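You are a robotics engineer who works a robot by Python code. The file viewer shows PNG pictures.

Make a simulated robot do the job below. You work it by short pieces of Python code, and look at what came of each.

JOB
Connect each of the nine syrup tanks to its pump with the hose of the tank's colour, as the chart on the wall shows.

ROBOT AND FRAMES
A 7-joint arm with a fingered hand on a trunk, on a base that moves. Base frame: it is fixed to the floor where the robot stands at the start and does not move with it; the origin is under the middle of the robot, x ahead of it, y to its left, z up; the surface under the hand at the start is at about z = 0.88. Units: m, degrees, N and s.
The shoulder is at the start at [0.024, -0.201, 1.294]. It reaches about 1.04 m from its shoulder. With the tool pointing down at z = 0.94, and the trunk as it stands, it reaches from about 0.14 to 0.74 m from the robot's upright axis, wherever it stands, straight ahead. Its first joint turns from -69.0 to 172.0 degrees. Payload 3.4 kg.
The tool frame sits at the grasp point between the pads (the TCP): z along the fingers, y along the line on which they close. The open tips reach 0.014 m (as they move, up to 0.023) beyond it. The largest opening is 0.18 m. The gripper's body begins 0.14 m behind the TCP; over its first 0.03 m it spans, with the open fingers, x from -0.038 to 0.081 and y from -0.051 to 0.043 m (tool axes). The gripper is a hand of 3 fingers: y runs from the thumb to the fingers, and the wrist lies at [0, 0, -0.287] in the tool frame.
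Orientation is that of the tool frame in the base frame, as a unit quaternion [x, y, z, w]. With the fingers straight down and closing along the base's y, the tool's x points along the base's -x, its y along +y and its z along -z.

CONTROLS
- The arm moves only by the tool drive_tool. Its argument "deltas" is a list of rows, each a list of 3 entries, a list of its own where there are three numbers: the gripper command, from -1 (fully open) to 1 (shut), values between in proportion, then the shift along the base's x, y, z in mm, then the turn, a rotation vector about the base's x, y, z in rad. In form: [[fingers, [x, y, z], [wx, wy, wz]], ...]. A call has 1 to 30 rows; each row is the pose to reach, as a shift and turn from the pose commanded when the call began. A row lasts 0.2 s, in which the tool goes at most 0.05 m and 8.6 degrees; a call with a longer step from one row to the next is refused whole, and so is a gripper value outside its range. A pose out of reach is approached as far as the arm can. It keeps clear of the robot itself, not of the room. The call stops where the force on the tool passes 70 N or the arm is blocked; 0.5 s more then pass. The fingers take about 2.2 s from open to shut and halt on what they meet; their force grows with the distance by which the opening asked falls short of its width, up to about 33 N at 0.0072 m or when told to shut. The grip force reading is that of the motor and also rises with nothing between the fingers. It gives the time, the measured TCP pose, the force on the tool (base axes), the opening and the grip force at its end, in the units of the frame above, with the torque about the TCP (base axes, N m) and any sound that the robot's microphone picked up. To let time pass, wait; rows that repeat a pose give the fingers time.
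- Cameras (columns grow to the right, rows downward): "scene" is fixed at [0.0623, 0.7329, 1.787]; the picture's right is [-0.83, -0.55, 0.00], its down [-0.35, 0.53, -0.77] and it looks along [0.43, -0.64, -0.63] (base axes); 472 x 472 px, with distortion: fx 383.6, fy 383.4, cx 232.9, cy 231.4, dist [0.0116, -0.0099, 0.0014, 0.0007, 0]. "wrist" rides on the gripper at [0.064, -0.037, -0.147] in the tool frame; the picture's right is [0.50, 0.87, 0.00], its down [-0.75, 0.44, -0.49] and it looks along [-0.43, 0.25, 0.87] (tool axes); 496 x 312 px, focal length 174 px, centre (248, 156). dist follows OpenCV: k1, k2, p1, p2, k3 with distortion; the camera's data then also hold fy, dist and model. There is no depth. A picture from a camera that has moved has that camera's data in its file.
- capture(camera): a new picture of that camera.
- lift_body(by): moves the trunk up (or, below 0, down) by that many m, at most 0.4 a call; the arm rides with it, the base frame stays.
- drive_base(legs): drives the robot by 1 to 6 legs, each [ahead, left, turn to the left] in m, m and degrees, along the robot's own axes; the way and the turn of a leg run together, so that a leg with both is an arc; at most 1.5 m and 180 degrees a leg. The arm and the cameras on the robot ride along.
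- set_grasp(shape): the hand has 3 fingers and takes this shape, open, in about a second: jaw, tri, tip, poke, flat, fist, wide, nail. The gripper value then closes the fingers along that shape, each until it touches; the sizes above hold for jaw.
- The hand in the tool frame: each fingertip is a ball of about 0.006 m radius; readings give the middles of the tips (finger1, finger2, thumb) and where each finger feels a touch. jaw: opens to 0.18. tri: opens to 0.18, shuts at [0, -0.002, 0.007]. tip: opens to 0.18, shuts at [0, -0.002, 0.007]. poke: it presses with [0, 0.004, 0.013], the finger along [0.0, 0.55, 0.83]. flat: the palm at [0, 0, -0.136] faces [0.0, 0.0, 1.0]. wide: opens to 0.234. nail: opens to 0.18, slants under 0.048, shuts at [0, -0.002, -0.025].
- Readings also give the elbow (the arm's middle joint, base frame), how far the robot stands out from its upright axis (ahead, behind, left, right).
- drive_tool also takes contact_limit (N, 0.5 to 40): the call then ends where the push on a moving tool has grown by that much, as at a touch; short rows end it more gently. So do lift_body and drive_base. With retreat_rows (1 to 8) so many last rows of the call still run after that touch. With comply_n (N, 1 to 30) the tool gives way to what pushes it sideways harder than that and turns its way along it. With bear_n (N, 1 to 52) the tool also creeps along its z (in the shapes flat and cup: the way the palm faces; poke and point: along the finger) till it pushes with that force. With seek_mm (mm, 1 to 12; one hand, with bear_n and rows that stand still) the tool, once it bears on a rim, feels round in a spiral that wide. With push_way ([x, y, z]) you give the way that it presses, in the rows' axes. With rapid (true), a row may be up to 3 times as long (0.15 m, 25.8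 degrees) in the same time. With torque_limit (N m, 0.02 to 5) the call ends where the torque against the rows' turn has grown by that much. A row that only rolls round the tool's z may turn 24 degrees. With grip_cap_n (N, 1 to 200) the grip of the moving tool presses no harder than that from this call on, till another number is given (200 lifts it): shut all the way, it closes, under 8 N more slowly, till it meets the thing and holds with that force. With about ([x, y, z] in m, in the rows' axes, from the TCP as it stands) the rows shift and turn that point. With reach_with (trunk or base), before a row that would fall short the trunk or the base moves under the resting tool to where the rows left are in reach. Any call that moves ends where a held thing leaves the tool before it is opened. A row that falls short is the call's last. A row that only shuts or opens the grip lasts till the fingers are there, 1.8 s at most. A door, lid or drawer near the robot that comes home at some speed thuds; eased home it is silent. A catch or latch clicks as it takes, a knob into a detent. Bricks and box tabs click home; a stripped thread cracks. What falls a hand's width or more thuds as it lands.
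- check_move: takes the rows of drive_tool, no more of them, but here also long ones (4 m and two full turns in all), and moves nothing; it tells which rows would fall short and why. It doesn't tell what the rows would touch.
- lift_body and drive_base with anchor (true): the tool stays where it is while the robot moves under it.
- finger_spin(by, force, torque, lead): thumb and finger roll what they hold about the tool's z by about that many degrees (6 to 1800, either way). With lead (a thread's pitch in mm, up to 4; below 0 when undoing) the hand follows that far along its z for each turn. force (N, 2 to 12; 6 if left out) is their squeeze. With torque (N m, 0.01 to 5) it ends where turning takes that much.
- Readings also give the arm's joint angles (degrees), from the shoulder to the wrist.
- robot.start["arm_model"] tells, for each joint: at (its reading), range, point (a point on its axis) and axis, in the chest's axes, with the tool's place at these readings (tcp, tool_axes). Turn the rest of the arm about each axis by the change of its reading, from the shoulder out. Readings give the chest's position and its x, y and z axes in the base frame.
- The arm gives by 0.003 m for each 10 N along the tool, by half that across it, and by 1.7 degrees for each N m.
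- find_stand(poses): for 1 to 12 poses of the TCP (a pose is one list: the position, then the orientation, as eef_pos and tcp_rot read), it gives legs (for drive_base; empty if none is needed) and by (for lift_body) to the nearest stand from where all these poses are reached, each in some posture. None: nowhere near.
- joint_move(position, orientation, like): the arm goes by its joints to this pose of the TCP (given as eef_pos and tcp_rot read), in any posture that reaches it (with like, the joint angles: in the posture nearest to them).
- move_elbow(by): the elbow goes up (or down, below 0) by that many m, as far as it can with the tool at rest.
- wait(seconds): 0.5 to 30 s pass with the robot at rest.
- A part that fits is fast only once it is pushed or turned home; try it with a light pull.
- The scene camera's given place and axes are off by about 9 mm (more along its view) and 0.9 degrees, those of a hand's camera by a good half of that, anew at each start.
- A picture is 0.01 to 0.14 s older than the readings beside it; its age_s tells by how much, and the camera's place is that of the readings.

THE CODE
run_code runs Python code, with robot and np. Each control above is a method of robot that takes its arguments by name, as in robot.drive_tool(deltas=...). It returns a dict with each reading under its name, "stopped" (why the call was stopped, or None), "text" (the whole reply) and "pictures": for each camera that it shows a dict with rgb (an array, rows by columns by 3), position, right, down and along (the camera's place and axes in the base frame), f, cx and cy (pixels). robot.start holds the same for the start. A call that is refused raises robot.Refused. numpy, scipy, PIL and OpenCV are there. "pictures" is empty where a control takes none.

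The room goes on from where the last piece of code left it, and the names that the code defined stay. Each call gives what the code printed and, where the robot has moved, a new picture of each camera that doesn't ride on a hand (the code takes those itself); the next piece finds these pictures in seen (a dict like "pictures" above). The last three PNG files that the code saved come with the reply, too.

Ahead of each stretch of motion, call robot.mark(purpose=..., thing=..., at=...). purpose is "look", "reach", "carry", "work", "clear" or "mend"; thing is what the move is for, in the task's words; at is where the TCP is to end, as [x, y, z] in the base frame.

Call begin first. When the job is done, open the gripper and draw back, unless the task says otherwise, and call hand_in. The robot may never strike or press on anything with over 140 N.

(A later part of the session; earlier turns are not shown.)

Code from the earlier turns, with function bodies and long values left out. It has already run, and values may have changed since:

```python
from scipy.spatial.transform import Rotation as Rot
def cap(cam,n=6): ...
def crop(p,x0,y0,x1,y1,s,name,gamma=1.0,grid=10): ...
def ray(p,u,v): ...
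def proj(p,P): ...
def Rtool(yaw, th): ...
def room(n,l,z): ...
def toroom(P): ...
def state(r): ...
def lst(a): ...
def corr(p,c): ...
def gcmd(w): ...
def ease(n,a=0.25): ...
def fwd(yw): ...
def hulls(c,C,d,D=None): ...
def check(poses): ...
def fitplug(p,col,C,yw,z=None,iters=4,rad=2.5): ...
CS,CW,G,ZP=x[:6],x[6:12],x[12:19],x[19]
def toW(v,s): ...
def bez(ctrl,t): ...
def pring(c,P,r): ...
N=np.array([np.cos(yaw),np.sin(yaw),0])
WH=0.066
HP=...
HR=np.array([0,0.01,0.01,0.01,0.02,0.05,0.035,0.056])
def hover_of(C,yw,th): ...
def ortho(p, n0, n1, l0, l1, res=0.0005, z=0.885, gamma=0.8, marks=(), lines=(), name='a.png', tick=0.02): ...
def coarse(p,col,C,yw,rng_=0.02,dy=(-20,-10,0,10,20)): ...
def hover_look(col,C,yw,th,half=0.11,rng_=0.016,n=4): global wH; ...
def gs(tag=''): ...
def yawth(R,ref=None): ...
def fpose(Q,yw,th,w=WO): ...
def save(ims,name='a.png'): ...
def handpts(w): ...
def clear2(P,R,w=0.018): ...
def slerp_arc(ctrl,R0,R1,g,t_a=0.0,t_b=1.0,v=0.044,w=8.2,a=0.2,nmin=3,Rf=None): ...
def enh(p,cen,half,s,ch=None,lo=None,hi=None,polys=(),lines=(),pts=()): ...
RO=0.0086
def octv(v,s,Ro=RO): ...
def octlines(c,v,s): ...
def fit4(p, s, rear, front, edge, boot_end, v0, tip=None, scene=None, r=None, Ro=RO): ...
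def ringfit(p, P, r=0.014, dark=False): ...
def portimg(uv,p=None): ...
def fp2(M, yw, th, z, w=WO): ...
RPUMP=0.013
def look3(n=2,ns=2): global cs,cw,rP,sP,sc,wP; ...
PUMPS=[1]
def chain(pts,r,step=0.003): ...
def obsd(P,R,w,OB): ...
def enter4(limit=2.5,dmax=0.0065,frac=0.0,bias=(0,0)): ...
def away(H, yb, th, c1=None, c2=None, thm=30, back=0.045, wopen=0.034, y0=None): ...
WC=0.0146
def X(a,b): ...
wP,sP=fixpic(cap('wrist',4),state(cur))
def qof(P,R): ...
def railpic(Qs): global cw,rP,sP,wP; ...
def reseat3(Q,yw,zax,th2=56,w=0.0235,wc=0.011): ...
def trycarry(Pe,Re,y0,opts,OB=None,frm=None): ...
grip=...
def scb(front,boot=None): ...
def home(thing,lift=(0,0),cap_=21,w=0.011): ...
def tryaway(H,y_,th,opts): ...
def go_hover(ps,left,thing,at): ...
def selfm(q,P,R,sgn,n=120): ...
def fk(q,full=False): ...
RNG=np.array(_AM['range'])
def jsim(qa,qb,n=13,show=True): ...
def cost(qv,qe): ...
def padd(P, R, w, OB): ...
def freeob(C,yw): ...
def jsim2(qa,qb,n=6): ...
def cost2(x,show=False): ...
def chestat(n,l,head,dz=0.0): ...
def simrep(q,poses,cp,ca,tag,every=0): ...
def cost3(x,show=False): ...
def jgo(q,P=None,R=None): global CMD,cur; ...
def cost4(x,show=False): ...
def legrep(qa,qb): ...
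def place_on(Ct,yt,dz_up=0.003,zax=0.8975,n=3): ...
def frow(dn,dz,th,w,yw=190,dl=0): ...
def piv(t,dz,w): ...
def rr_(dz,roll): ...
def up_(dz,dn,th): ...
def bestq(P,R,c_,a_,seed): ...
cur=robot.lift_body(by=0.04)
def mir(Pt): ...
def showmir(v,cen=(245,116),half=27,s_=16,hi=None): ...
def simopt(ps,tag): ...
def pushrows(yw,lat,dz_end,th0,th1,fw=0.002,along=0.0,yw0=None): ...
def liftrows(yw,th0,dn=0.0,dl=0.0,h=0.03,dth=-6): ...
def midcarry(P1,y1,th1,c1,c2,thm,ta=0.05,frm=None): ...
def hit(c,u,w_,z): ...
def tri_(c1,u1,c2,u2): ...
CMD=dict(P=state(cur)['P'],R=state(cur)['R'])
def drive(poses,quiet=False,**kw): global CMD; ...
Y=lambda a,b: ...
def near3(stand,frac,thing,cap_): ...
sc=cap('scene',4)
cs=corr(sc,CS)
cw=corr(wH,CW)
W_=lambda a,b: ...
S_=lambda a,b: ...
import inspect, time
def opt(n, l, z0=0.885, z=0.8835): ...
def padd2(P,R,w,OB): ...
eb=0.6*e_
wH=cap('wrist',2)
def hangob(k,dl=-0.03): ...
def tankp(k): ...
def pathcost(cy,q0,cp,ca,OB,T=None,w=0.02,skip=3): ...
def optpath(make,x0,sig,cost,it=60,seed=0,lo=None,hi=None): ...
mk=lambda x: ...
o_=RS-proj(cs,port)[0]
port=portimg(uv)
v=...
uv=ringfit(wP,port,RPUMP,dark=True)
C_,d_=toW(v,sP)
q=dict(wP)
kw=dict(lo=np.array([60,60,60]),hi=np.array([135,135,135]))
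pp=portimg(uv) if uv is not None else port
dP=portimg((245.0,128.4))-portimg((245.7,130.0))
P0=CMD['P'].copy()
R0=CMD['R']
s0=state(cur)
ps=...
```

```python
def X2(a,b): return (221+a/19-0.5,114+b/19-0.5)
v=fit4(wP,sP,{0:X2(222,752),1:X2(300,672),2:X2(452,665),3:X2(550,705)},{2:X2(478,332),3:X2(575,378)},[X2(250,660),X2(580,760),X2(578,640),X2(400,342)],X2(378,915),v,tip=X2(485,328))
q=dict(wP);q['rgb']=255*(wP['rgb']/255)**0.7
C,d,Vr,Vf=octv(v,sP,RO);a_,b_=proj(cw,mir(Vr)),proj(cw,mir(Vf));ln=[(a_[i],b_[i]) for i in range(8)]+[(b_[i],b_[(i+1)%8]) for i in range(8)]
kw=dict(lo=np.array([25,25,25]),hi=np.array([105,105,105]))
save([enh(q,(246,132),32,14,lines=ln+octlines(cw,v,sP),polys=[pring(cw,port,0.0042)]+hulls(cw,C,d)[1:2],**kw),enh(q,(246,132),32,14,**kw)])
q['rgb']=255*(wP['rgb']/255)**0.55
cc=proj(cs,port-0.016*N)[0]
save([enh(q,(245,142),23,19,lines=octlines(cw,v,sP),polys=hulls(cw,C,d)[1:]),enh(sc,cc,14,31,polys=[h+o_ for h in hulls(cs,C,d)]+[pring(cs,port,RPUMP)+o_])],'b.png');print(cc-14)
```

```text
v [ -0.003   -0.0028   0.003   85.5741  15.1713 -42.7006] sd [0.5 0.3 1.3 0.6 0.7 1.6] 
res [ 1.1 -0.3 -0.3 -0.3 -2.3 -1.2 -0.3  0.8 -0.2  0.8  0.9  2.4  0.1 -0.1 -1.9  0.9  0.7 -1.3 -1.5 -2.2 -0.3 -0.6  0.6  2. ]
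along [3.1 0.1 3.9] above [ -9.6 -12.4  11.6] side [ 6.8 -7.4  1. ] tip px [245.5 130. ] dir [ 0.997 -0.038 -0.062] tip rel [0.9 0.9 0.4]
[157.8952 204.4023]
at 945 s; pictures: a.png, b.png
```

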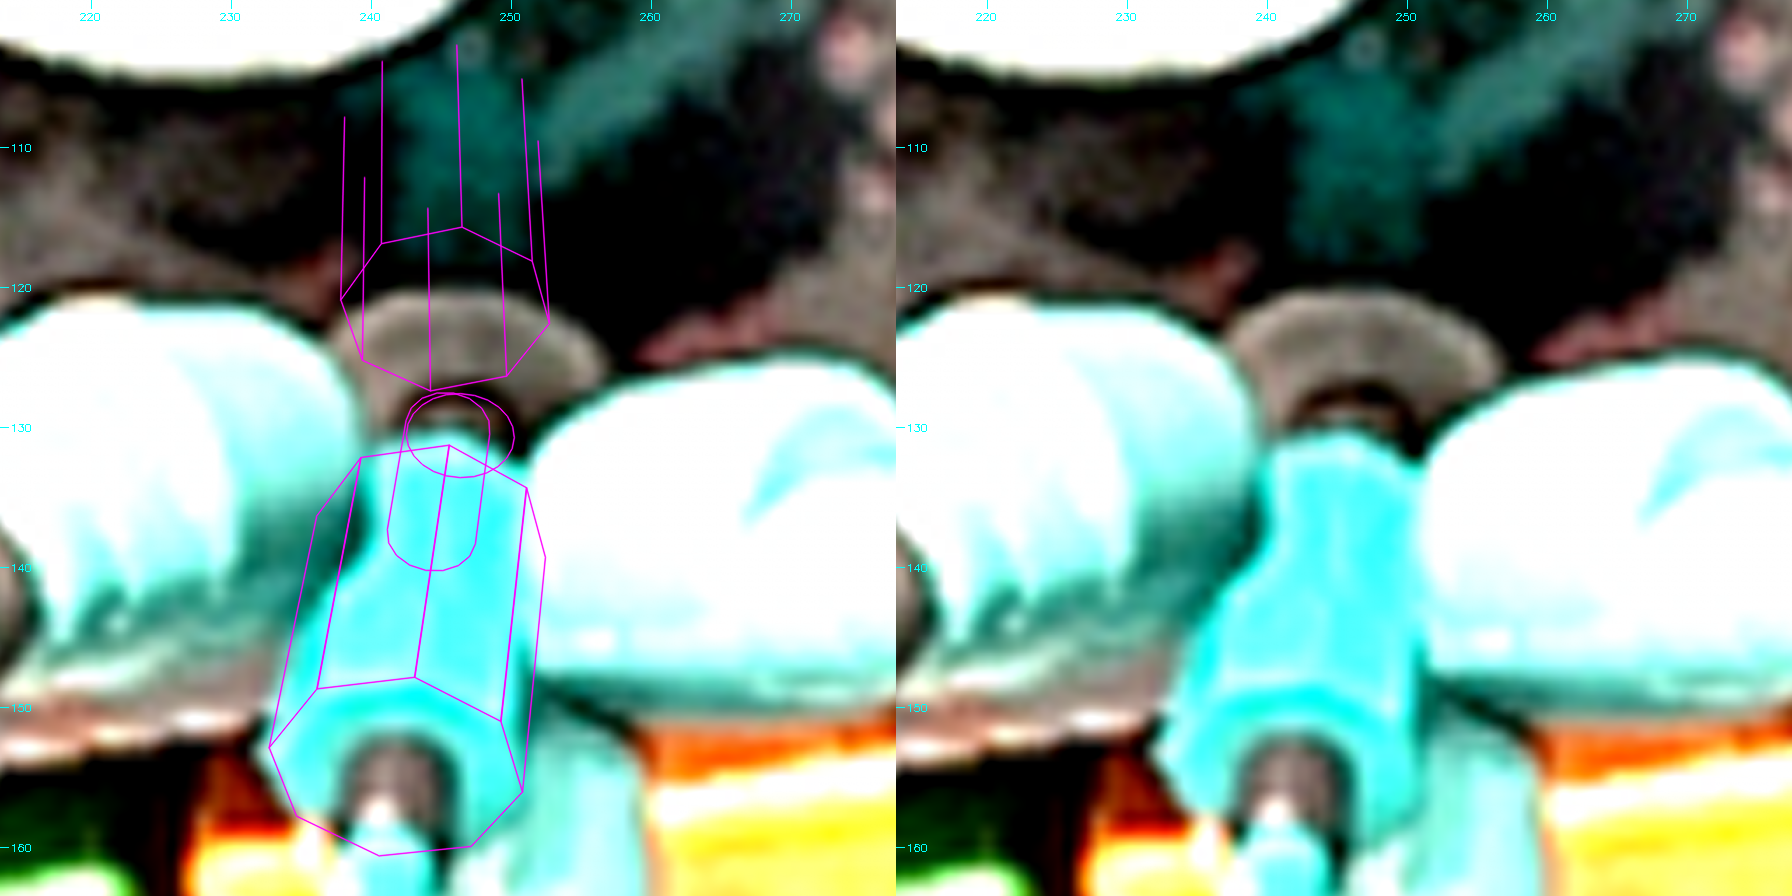

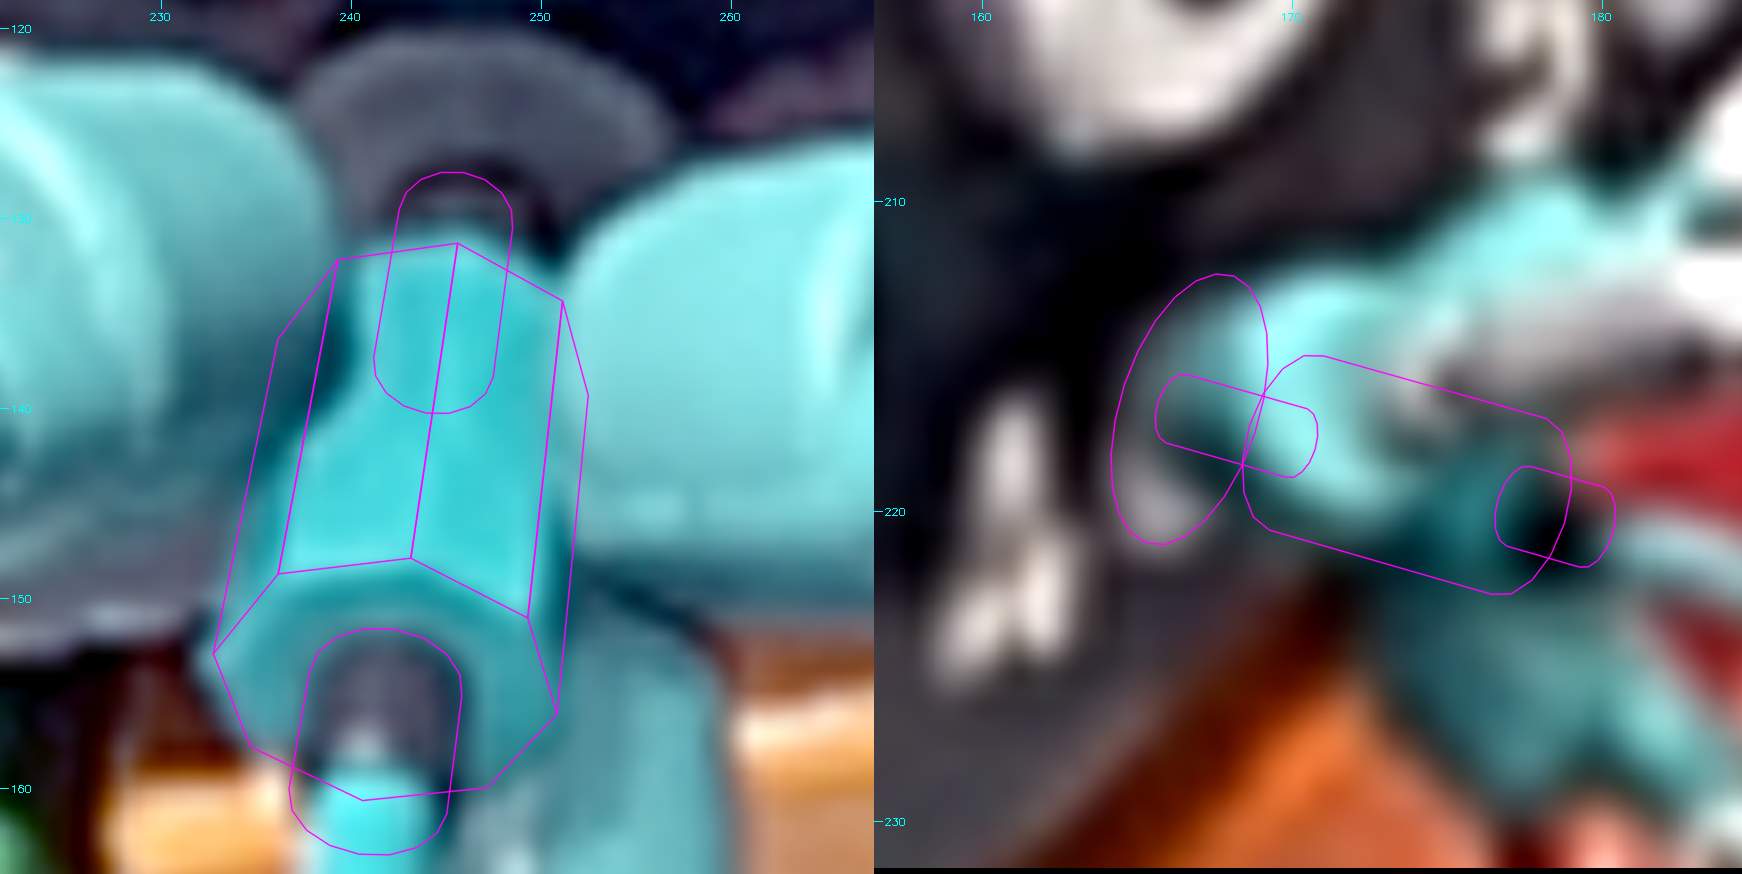

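```python
robot.mark(purpose='work',thing='mint plug pressed into pump 4',at=lst(CMD['P']+0.012*N))
sn=home('mint plug in pump 4',lift=(-0.0008,-0.001),cap_=19,w=0.004);print(sn)
```

```text
clear [[0.0112, 0.0129], [0.0089, 0.0117], [0.0059, 0.01], [0.0029, 0.0085], [-0.0001, 0.0068]]
t=947.1 room [ 0.6884 -0.0097  1.1237] err [-9.5 -0.6  1.4] F [-14.9  -2.1   3.1] w 0.019 gf 19.0 q [  74   85 -120  120  -32  -57 -100] elb [ 0.27 -0.31  1.39]  
      touch [[0.0003, 0.0057, 0.005], [-0.0044, 0.0081, 0.0043], [0.0002, -0.0091, 0.0053]] tips [[0.0033, 0.0078, 0.0043], [-0.0054, 0.0105, 0.0046], [-0.0006, -0.0118, 0.0048]]
fingers went [11.2 -1.6  0.5] None
   pressed F y 9.2 halfx 4.3  T y -11.8  dy 20.9 dz 0.4 gf 19.0 touch [True, True, True]  W [1.1193 1.1115 1.1299]
t=948.1 room [ 0.6934 -0.0095  1.1248] err [-11.6  -0.5   2.5] F [-18.5  -2.2   2. ] w 0.0194 gf 19.3 q [  74   85 -120  120  -32  -57 -100] elb [ 0.27 -0.31  1.39]  HEARD snap
      touch [[-0.0001, 0.007, 0.0041], [-0.0037, 0.0087, 0.004], [0.0002, -0.0087, 0.0062]] tips [[0.0033, 0.0078, 0.0043], [-0.0047, 0.0102, 0.0057], [-0.0006, -0.0118, 0.0048]]
   more F y 9.0 halfx 4.0  T y -11.8  dy 20.8 dz -0.2 gf 19.3 touch [True, True, True]  W [1.1204 1.113  1.1311]
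snap
pull: F [ 5.9 -0.2  2.4] went back mm 2.6 None None
   pulled F y 8.3 halfx 4.1  T y -12.8  dy 21.1 dz 0.5 gf 18.9 touch [True, True, True]  W [1.1189 1.111  1.1299]
True
at 949 s; pictures: scene, p.png, a.png
```

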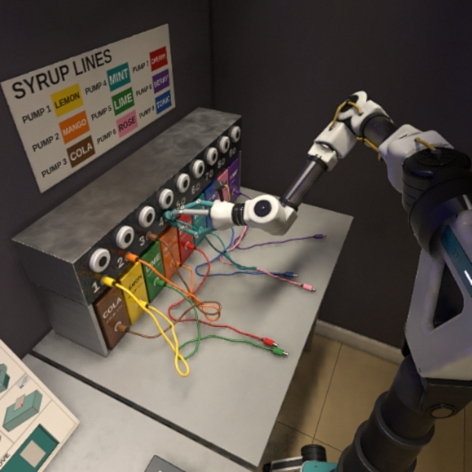

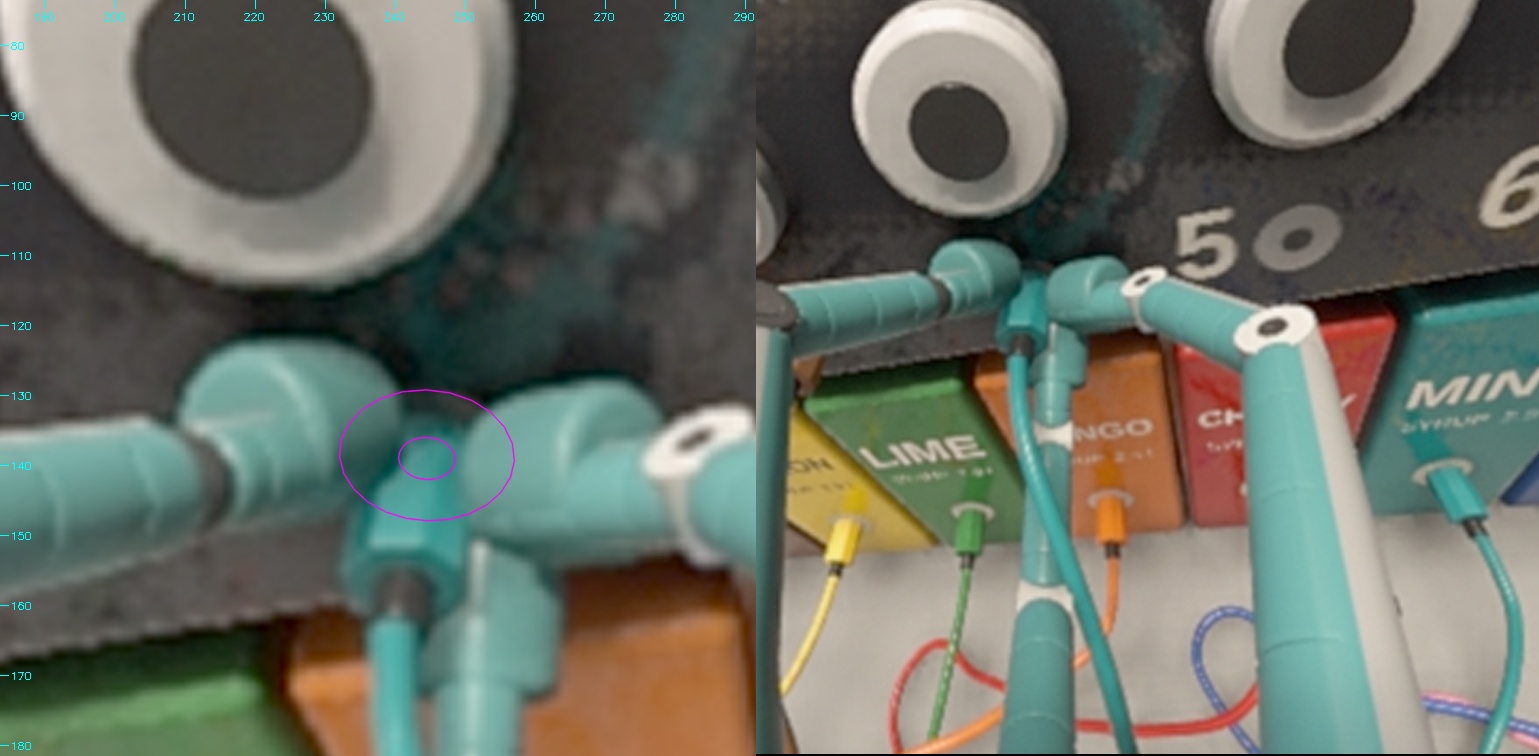

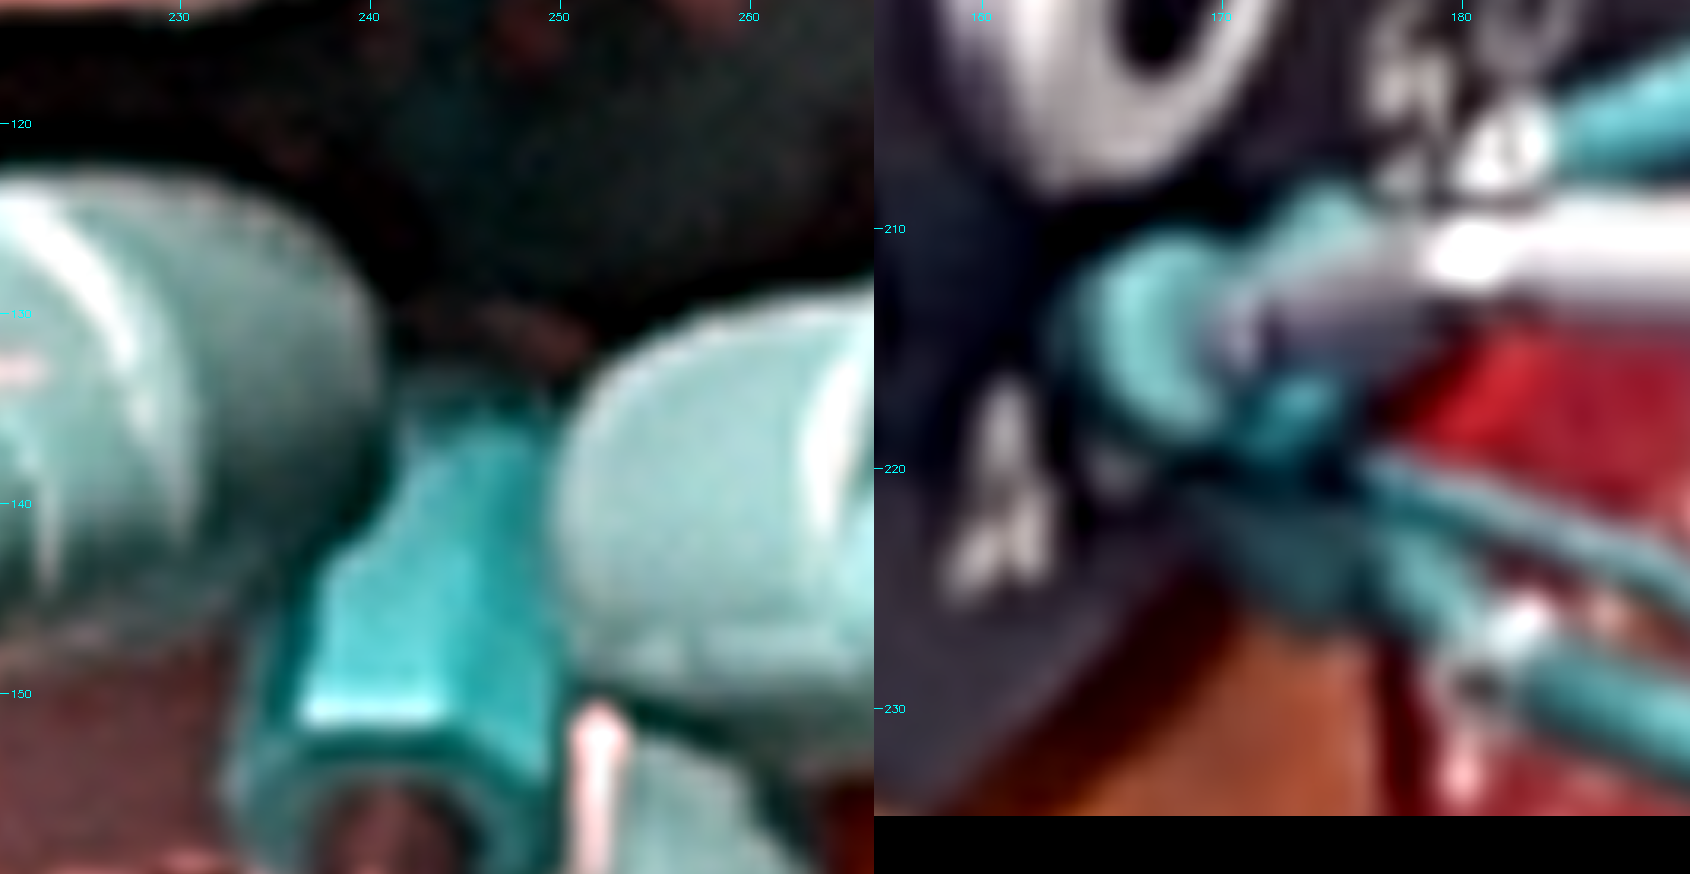

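```python
PUMPS.append(4)
sc=cap('scene',6);cs=corr(sc,CS)
save([crop(wP,170,170,380,312,5,None,0.8,grid=0)],'a.png')
save([crop(sc,140,230,300,385,7,None,0.8,grid=0)],'b.png')
for col,c0 in(('g',room(0.305,0.117,0.888)),('r',room(0.338,0.102,0.888))):
    a=fitplug(sc,col,c0,189);print(col,toroom(a[0]),a[1:3])
```

```text
g [0.3035 0.1208 0.8881] (np.float64(191.30013922470454), 21)
r [0.3369 0.104  0.8881] (np.float64(187.0501856352623), 21)
at 949 s; pictures: a.png, b.png
```

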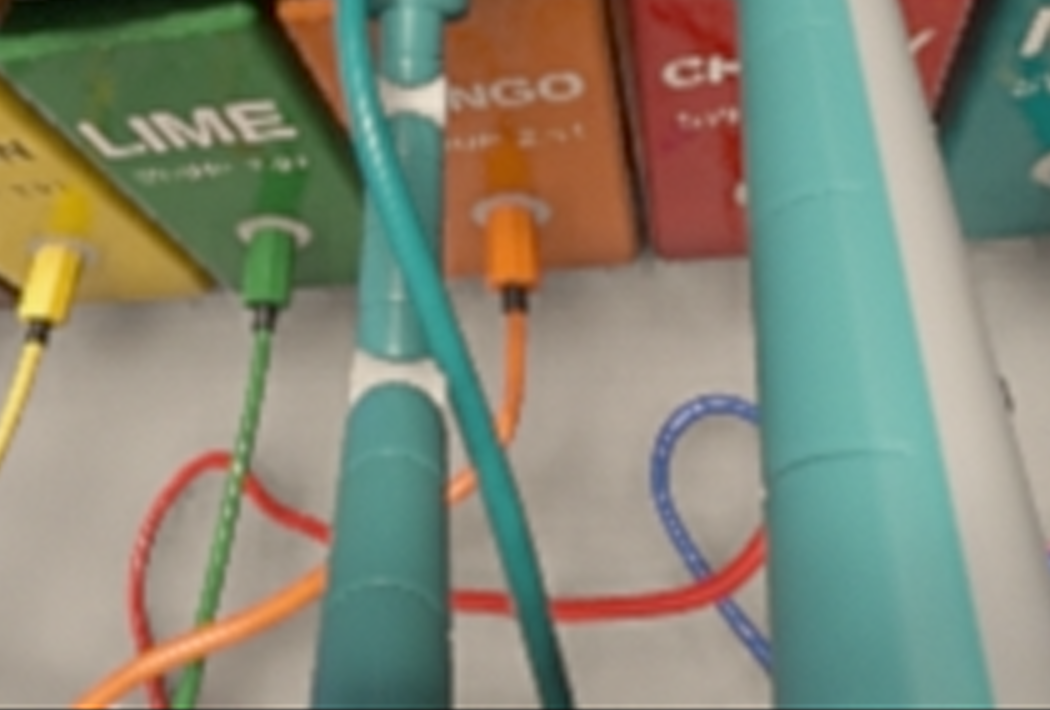

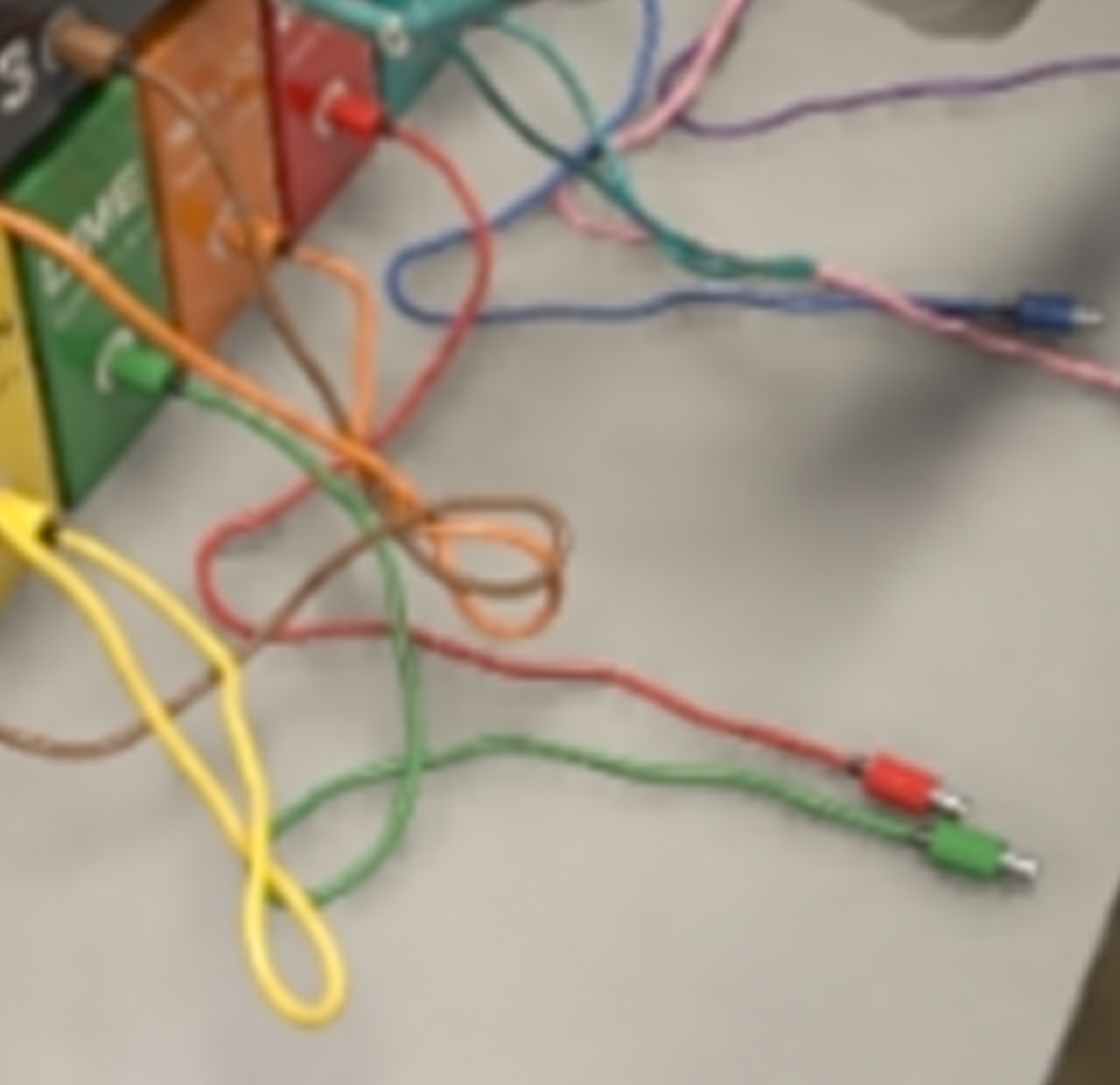

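```python
Cg=room(0.3045,0.118,0.888)
H,RH=hover_of(Cg,190,36);H=H+0.008*fwd(190)
OBh=np.vstack([hangob(3),hangob(2,-0.1),hangob(1,0),hangob(4,-0.08)[24:],chain([room(0.55,0.05,1.0),room(0.46,0.08,0.97),room(0.5,0.12,0.95)],0.02,0.01)])
s=state(cur)
mk=lambda x:away(H,190,36,c1=room(*x[:3]),c2=room(*x[3:6]),thm=x[6])
LOa=[-0.25,-0.12,-0.06,-0.1,-0.25,0.05,12];HIa=[-0.06,0.08,0.12,0.2,0.1,0.25,55]
t0=time.time()
ps,xa=optpath(mk,[-0.15,-0.02,0.02,0.08,-0.12,0.14,30],[0.03]*6+[5],lambda p:pathcost(p[3:],s['q'],s['cp'],s['ca'],OBh,None,w=0.05,skip=7),it=60,lo=LOa,hi=HIa)
print(time.time()-t0);print(check(ps[::-1][::2][::-1])[:150])
print([(toroom(P).round(2).tolist(),np.round(yawth(R,280)).tolist()) for P,R,g in ps[::3]])
```

```text
[-0.069, -0.106, -0.06, 0.2, -0.22, 0.05, 14.153] 13.88 {'n': 41, 'err': np.float64(0.0), 'mg': 8, 'cl': array([0.035, 0.032, 0.042, 0.536]), 'ob': np.float64(0.006), 'ez': np.float64(1.3), 'ln': np.float64(0.5), 'dT': 0, 'q': array([ 58.,  60., -87., 121.,  99., -83.,  78.])}
23.637092113494873
every row is in reach
fingertips at the last pose, as now bent (base frame): [[0.296, 0.169, 0.932], [0.299, 0.161, 0.929], [0.28, 0.163, 0.943]]
[([0.69, -0.01, 1.12], [390.0, 73.0]), ([0.68, -0.01, 1.13], [390.0, 73.0]), ([0.67, -0.03, 1.12], [390.0, 73.0]), ([0.65, -0.05, 1.1], [375.0, 70.0]), ([0.63, -0.06, 1.09], [356.0, 63.0]), ([0.61, -0.07, 1.07], [340.0, 52.0]), ([0.59, -0.07, 1.05], [324.0, 39.0]), ([0.56, -0.07, 1.04], [307.0, 26.0]), ([0.53, -0.06, 1.02], [290.0, 14.0]), ([0.5, -0.05, 1.0], [272.0, 12.0]), ([0.47, -0.03, 0.99], [255.0, 13.0]), ([0.43, 0.0, 0.97], [237.0, 16.0]), ([0.39, 0.04, 0.96], [219.0, 21.0]), ([0.35, 0.09, 0.95], [202.0, 29.0]), ([0.32, 0.12, 0.94], [191.0, 36.0])]
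at 949 s; pictures: scene
```

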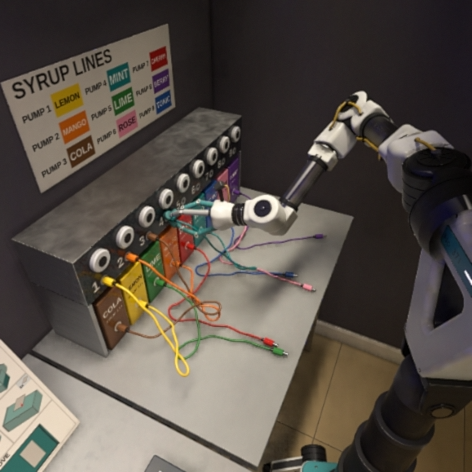

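```python
def pathcost2(cy,q0,cp,ca,OB,T=None,w=0.02,skip=3,kob=1000,obm=0.025):
    c,d=pathcost(cy,q0,cp,ca,None,T,w,skip)
    ob=np.array([obsd(P,R,w,OB) for P,R,g in cy[skip:]]);d['ob']=round(ob.min(),3);d['iob']=int(ob.argmin())+skip
    return c+kob*np.maximum(0,obm-ob).sum()/3,d
LOa=[-0.25,-0.12,0.0,-0.1,-0.25,0.05,8];HIa=[-0.05,0.08,0.15,0.3,0.1,0.3,55]
ps,xa=optpath(mk,[-0.10,0.0,0.07,0.2,-0.15,0.2,15],[0.03]*6+[4],lambda p:pathcost2(p[3:],s['q'],s['cp'],s['ca'],OBh,None,w=0.045,skip=7),it=100,lo=LOa,hi=HIa)
print(check(ps[::-1][::2][::-1])[:150])
print([(toroom(P).round(2).tolist(),np.round(yawth(R,280)).tolist()) for P,R,g in ps[::3]])
```

```text
[-0.109, -0.12, 0.15, 0.275, -0.25, 0.281, 10.061] 12.65 {'n': 42, 'err': np.float64(0.0), 'mg': 1, 'cl': array([0.043, 0.026, 0.062, 0.516]), 'ob': np.float64(0.025), 'ez': np.float64(1.33), 'ln': np.float64(0.59), 'dT': 0, 'q': array([ 67.,  60., -98., 121., 101., -79.,  77.]), 'iob': 7}
every row is in reach
fingertips at the last pose, as now bent (base frame): [[0.296, 0.169, 0.932], [0.299, 0.161, 0.929], [0.28, 0.163, 0.943]]
[([0.69, -0.01, 1.12], [390.0, 73.0]), ([0.68, -0.01, 1.13], [390.0, 73.0]), ([0.66, -0.03, 1.15], [390.0, 73.0]), ([0.64, -0.05, 1.17], [376.0, 70.0]), ([0.62, -0.07, 1.19], [358.0, 62.0]), ([0.61, -0.08, 1.2], [341.0, 50.0]), ([0.59, -0.09, 1.21], [326.0, 37.0]), ([0.57, -0.09, 1.2], [310.0, 24.0]), ([0.55, -0.08, 1.19], [293.0, 12.0]), ([0.53, -0.07, 1.17], [276.0, 8.0]), ([0.5, -0.05, 1.14], [259.0, 9.0]), ([0.47, -0.02, 1.1], [241.0, 12.0]), ([0.42, 0.02, 1.05], [224.0, 17.0]), ([0.37, 0.07, 1.0], [207.0, 26.0]), ([0.33, 0.11, 0.95], [193.0, 34.0])]
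at 949 s; pictures: scene
```

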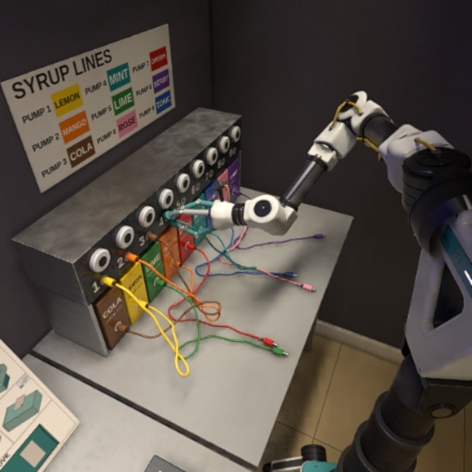

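```python
print(RNG.round(0).tolist())
from scipy.interpolate import PchipInterpolator as PC
def away2(H,yb,th,x,off0=(-0.030,0.005,0.007),wopen=0.036,w1=None):
    s=state(cur);R0=CMD['R'];P0=CMD['P']+((s['P']-CMD['P'])@N)*N;g=gcmd(wopen);w1=WH if w1 is None else w1
    y,t0=yawth(R0,370);dR=Rot.from_matrix(R0@Rtool(y,t0).T).as_rotvec()
    ft=PC([0,0.3,0.6,1],[t0,x[6],x[7],th]);fy=PC([0,0.3,0.6,1],[y,y+(yb-y)*x[8],y+(yb-y)*x[9],yb])
    Rf=lambda u:Rot.from_rotvec(dR*max(0,1-2.5*u)).as_matrix()@Rtool(float(fy(u)),float(ft(u)))
    P1=P0+room(*off0)
    return [(P0,R0,g),(P0+0.15*(P1-P0),R0,g),(P0+0.55*(P1-P0),R0,g),(P1,R0,g)]+slerp_arc([P1,P1+room(*x[:3]),H+room(*x[3:6]),H],R0,Rf(1),lambda t:gcmd(wopen+(w1-wopen)*np.clip((t-0.4)/0.4,0,1)),0.0,1.0,v=0.046,w=8.4,a=0.08,Rf=Rf,nmin=24)
mk=lambda x:away2(H,190,36,x)
LO2=[-0.25,-0.03,0.02,-0.1,-0.25,0.05,20,8,0.05,0.42];HI2=[-0.03,0.08,0.15,0.3,0.1,0.3,60,45,0.38,0.8]
ps,xa=optpath(mk,[-0.06,0.0,0.07,0.2,-0.12,0.2,35,15,0.15,0.52],[0.03]*6+[5,5,0.05,0.05],lambda p:pathcost2(p[3:],s['q'],s['cp'],s['ca'],OBh,None,w=0.04,skip=5,obm=0.02),it=110,lo=LO2,hi=HI2)
print(check(ps[::-1][::2][::-1])[:150])
print([(toroom(P).round(2).tolist(),np.round(yawth(R,280)).tolist()) for P,R,g in ps[::3]])
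simrep(s['q'],ps,s['cp'],s['ca'],'away',every=4)
```

```text
[[-66.0, 170.0], [-23.0, 147.0], [-147.0, 147.0], [2.0, 144.0], [-164.0, 164.0], [-115.0, 115.0], [-172.0, 172.0]]
[-0.082, 0.019, 0.064, 0.22, -0.205, 0.243, 26.03, 12.508, 0.243, 0.536] 6.51 {'n': 36, 'err': np.float64(0.0), 'mg': 6, 'cl': array([0.044, 0.024, 0.074, 0.584]), 'ob': np.float64(0.019), 'ez': np.float64(1.33), 'ln': np.float64(0.47), 'dT': 0, 'q': array([ 68.,  59., -99., 121., 102., -78.,  77.]), 'iob': 5}
every row is in reach
fingertips at the last pose, as now bent (base frame): [[0.296, 0.169, 0.932], [0.299, 0.161, 0.929], [0.28, 0.163, 0.943]]
[([0.69, -0.01, 1.12], [390.0, 73.0]), ([0.66, -0.0, 1.13], [390.0, 73.0]), ([0.65, -0.0, 1.14], [381.0, 68.0]), ([0.63, -0.0, 1.15], [365.0, 57.0]), ([0.61, -0.0, 1.16], [351.0, 43.0]), ([0.58, -0.01, 1.16], [336.0, 30.0]), ([0.56, -0.01, 1.16], [319.0, 18.0]), ([0.54, -0.01, 1.15], [301.0, 14.0]), ([0.51, -0.01, 1.13], [281.0, 13.0]), ([0.47, 0.01, 1.1], [261.0, 14.0]), ([0.43, 0.03, 1.06], [240.0, 18.0]), ([0.38, 0.06, 1.01], [218.0, 25.0]), ([0.33, 0.11, 0.95], [196.0, 33.0])]
away end [ 68.  59. -99. 121. 102. -78.  77.] elb [ 0.39 -0.2   1.33] minmarg 6 maxerr 0.000 minelbz 1.33 maxstep 10
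[[  67.   85. -113.  120.  -32.  -57. -101.]
 [  54.   86. -101.  126.  -31.  -62. -103.]
 [  54.   75.  -89.  137.   -0.  -94. -104.]
 [  67.   70.  -82.  137.   38. -109.  -84.]
 [  84.   74.  -87.  134.   66. -103.  -63.]
 [  92.   76.  -92.  131.   80. -101.  -42.]
 [  94.   76.  -98.  133.   85.  -99.  -14.]
 [  93.   72. -102.  134.   89.  -97.   18.]
 [  86.   66. -104.  131.   94.  -92.   50.]
 [  72.   60. -102.  123.  101.  -80.   73.]]
at 949 s; pictures: scene
```

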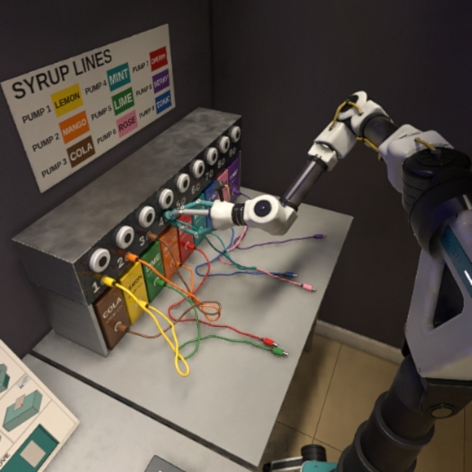

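```python
def go2(ps,left,thing,at):
    k=max(4,len(ps)-30)
    robot.mark(purpose='clear',thing=left,at=lst(ps[k-1][0]));r=drive(ps[:k])
    if r['stopped']: return r
    robot.mark(purpose='reach',thing=thing,at=lst(at));return drive(ps[k:])
print(check(ps[:30])[:100])
r=go2(ps,'mint plug in pump 4','free plug of the green hose',Cg)
a=hover_look('g',Cg,190,36)
b=fitplug(wH,'r',*coarse(wH,'r',room(0.337,0.103,0.888),188,0.01));print(toroom(b[0]),b[1:3])
save([b[3],crop(wH,0,0,496,312,2.6,None,0.8,grid=0)],'b.png')
```

```text
every row is in reach
fingertips at the last pose, as now bent (base frame): [[0.436, 0.093, 1.069],
t=951.7 room [ 0.6327 -0.0019  1.1484] err [-1.9 -0.4  0.6] F [-0.1 -0.3  0.9] w 0.0372 gf 0.1 q [  78   75 -114  138    2  -94  -98] elb [ 0.33 -0.27  1.38]  
t=958.2 room [0.3135 0.1191 0.9394] err [-2.   0.9  0.3] F [-0.2 -0.1  0.5] w 0.0654 gf 0.0 q [ 64  60 -94 122 100 -80  78] elb [ 0.38 -0.2   1.32]  
(array([0.2823, 0.1641, 0.8881]), np.float64(193.7931439240343), 48) [0.3039 0.1192 0.8881]
[0.3379 0.102  0.8881] (np.float64(188.61158849525603), 50)
at 958 s; pictures: scene, a.png, b.png
```

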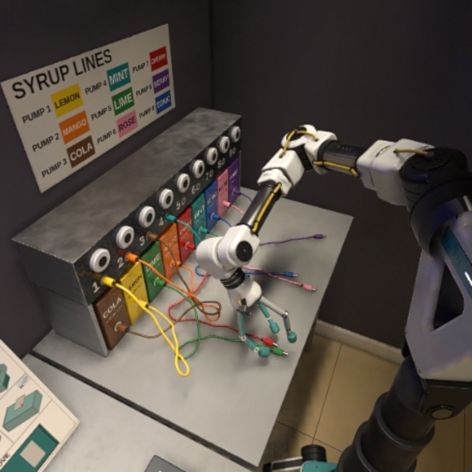

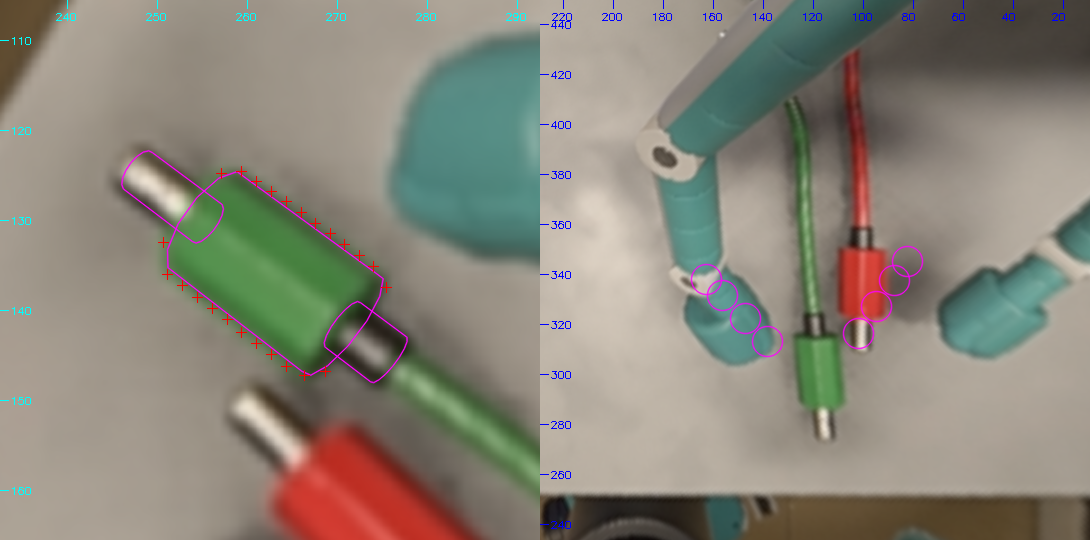

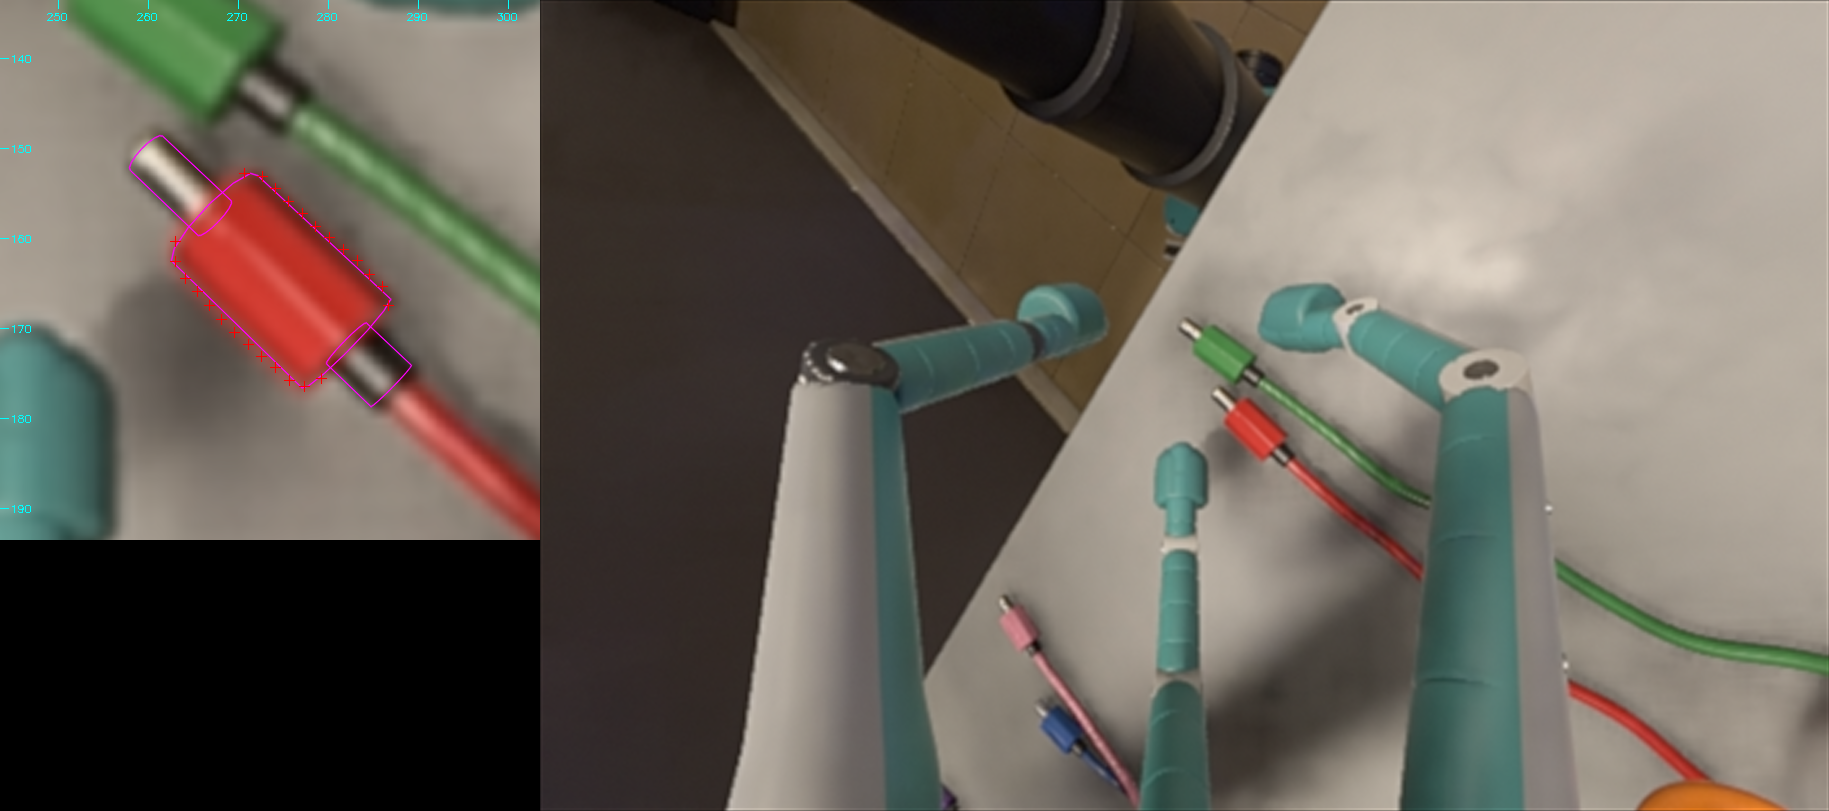

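```python
Cg,yg=a[0],a[1];Cr,yr=b[0],b[1]
sc=cap('scene',4);cs=corr(sc,CS);cwH=corr(wH,CW)
def tri2(c1,uv1,c2,uv2):
    o1,d1=ray(c1,*uv1);o2,d2=ray(c2,*uv2);t=np.linalg.lstsq(np.c_[d1,-d2],o2-o1,rcond=None)[0];A,B=o1+t[0]*d1,o2+t[1]*d2;return toroom((A+B)/2).round(3),round(np.linalg.norm(A-B)*1e3,1)
for u2 in[(219,314),(216,319),(213,320),(217,307)]: print(u2,tri2(cwH,(454,304),cs,u2))
OBr=freeob(Cr,yr)
for back in(-0.005,-0.003,0):
    P,R,g=fp2(Cg-back*fwd(yg),yg-2,35,0.8895,0.027);print(back,np.round(np.array(padd2(P,R,0.027,OBr))*1e3,1))
for th in(51,58,64):
    P,R=fpose(np.r_[(Cr-0.010*fwd(yr))[:2],0.896],yr,th,WC);Hh,rad=handpts(0.018);Q=toroom(Hh@R.T+P);print(th,clear2(P,R).round(3),'body',[(q_.round(3).tolist(),r_) for q_,r_ in zip(Q[-len(HP[4:]):],HR[4:])])
save([crop(sc,150,240,280,370,7,None,0.8,grid=10)],'a.png')
```

```text
(219, 314) (array([0.462, 0.147, 0.979]), np.float64(11.5))
(216, 319) (array([0.474, 0.144, 0.957]), np.float64(0.5))
(213, 320) (array([0.486, 0.139, 0.941]), np.float64(0.5))
(217, 307) (array([0.468, 0.142, 0.984]), np.float64(30.2))
-0.005 [28.2 -0.3]
-0.003 [27.7 -1.8]
0 [26.9 -4. ]
51 [0.079 0.081 0.008 0.695] body [([0.441, 0.172, 1.031], np.float64(0.02)), ([0.473, 0.102, 1.006], np.float64(0.05)), ([0.52, 0.102, 1.044], np.float64(0.035)), ([0.572, 0.101, 1.086], np.float64(0.056))]
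58 [0.058 0.083 0.008 0.695] body [([0.456, 0.172, 1.019], np.float64(0.02)), ([0.486, 0.102, 0.99], np.float64(0.05)), ([0.537, 0.102, 1.022], np.float64(0.035)), ([0.594, 0.101, 1.058], np.float64(0.056))]
64 [0.042 0.095 0.008 0.695] body [([0.469, 0.172, 1.007], np.float64(0.02)), ([0.495, 0.102, 0.975], np.float64(0.05)), ([0.549, 0.101, 1.002], np.float64(0.035)), ([0.609, 0.101, 1.031], np.float64(0.056))]
at 958 s; pictures: a.png
```

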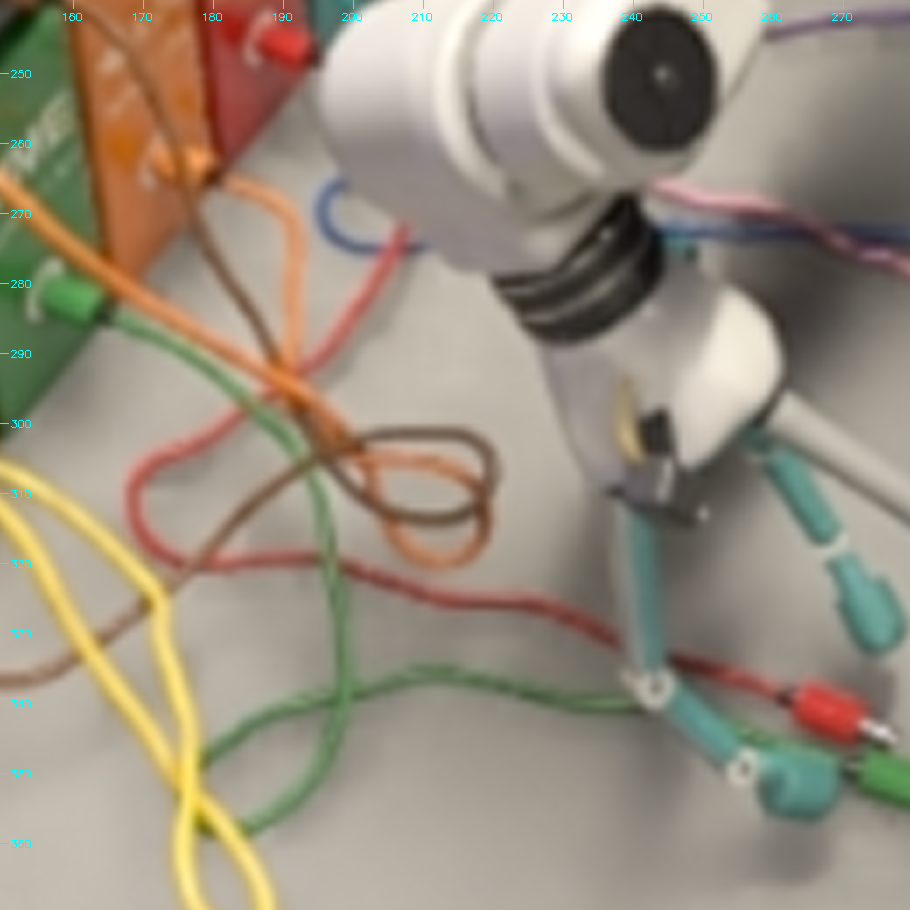

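```python
def pinchdrag(C,yw,dest,ydest,thing,mid=None,wdown=0.028,side=0.0,back=-0.003,th=35,z=0.8895,n=7):
    global eb
    e_=state(cur)['P']-CMD['P'];e_[2]=0;eb=0.6*e_
    M0=C-back*fwd(yw)-eb;w0=(1-grip)*0.09
    P1,R1,g1=fp2(M0+side*fwd(yw-90),yw,th,z,wdown);P0=CMD['P'].copy();rv=Rot.from_matrix(R1@CMD['R'].T).as_rotvec();D=P1-P0
    m=max(6,int(np.ceil(np.degrees(np.linalg.norm(rv))/4.5))+1,int(np.linalg.norm(D)/0.015)+2)
    app=[(P0+D*np.array([min(1,t*1.4),min(1,t*1.4),t**1.1]),Rot.from_rotvec(rv*min(1,t*1.4)).as_matrix()@CMD['R'],gcmd(w0+(wdown-w0)*min(1,t*1.8))) for t in ease(m)]
    P2,R2,_=fp2(M0,yw,th,z,0.018);g2=gcmd(0.0155);clo=[(P2,R2,g2)]*3
    M1=dest-back*fwd(ydest);Mm=(M0+M1)/2 if mid is None else mid
    dr=[fp2(bez([M0,Mm,M1],t),yw+(ydest-yw)*t,th,z-0.001*t,0.018)[:2]+(g2,) for t in ease(n)]
    t=check(app+clo+dr)
    if 'every row' not in t: print(t);return
    robot.mark(purpose='reach',thing=thing,at=lst(P2));r=drive(app+clo,grip_cap_n=4);gs('pinched')
    if not r['stopped'] and r.get('touch') and r['touch'][0] is not None and r['touch'][1] is not None:
        robot.mark(purpose='carry',thing=thing+', drawn clear of its neighbours',at=lst(dr[-1][0]));r=drive(dr);gs('dragged');return True
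ok=pinchdrag(Cr,yr,room(0.308,0.030,0.888),181,'free plug of the red hose',mid=room(0.335,0.055,0.888),wdown=0.025,side=-0.0015)
wH=cap('wrist',2);q=toroom(CMD['P'])
save([enh(wH,(245,138),40,11),ortho(wH,0.25,0.47,-0.04,0.18,res=0.00025,z=0.886,name=None,tick=0.02)],'a.png')
```

```text
t=960.6 room [0.3337 0.1031 0.9002] err [-0.1  1.7  0.5] F [ 1.  -0.6 -0.2] w 0.0168 gf 3.7 q [ 61  60 -95 116  98 -78  74] elb [ 0.38 -0.2   1.31]  
      touch [[0.0094, 0.0055, 0.0065], [-0.0081, 0.0052, 0.0069], [0.0002, -0.0072, 0.008]] tips [[0.0129, 0.0062, 0.0068], [-0.0118, 0.005, 0.0073], [0.0001, -0.0118, 0.0062]]
   pinched F y 5.6 halfx 12.3  T y -11.8  dy 17.4 dz -0.8 gf 3.7 touch [True, True, True]  W [0.891  0.8914 0.902 ]
t=962.4 room [0.3031 0.0315 0.8981] err [ 0.4  0.8 -0.6] F [0.5 0.2 2. ] w 0.0159 gf 1.7 q [ 57  72 -96 122  96 -72  72] elb [ 0.33 -0.26  1.34]  
      touch [[0.0092, 0.0054, 0.0072], [-0.0072, 0.0051, 0.0084], [-0.0006, -0.0066, 0.0073]] tips [[0.0136, 0.0053, 0.0078], [-0.0118, 0.005, 0.0073], [-0.0001, -0.0129, 0.0073]]
   dragged F y 5.2 halfx 12.7  T y -12.9  dy 18.1 dz -0.2 gf 1.7 touch [True, True, True]  W [0.8887 0.8892 0.8996]
at 962 s; pictures: scene, a.png
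```

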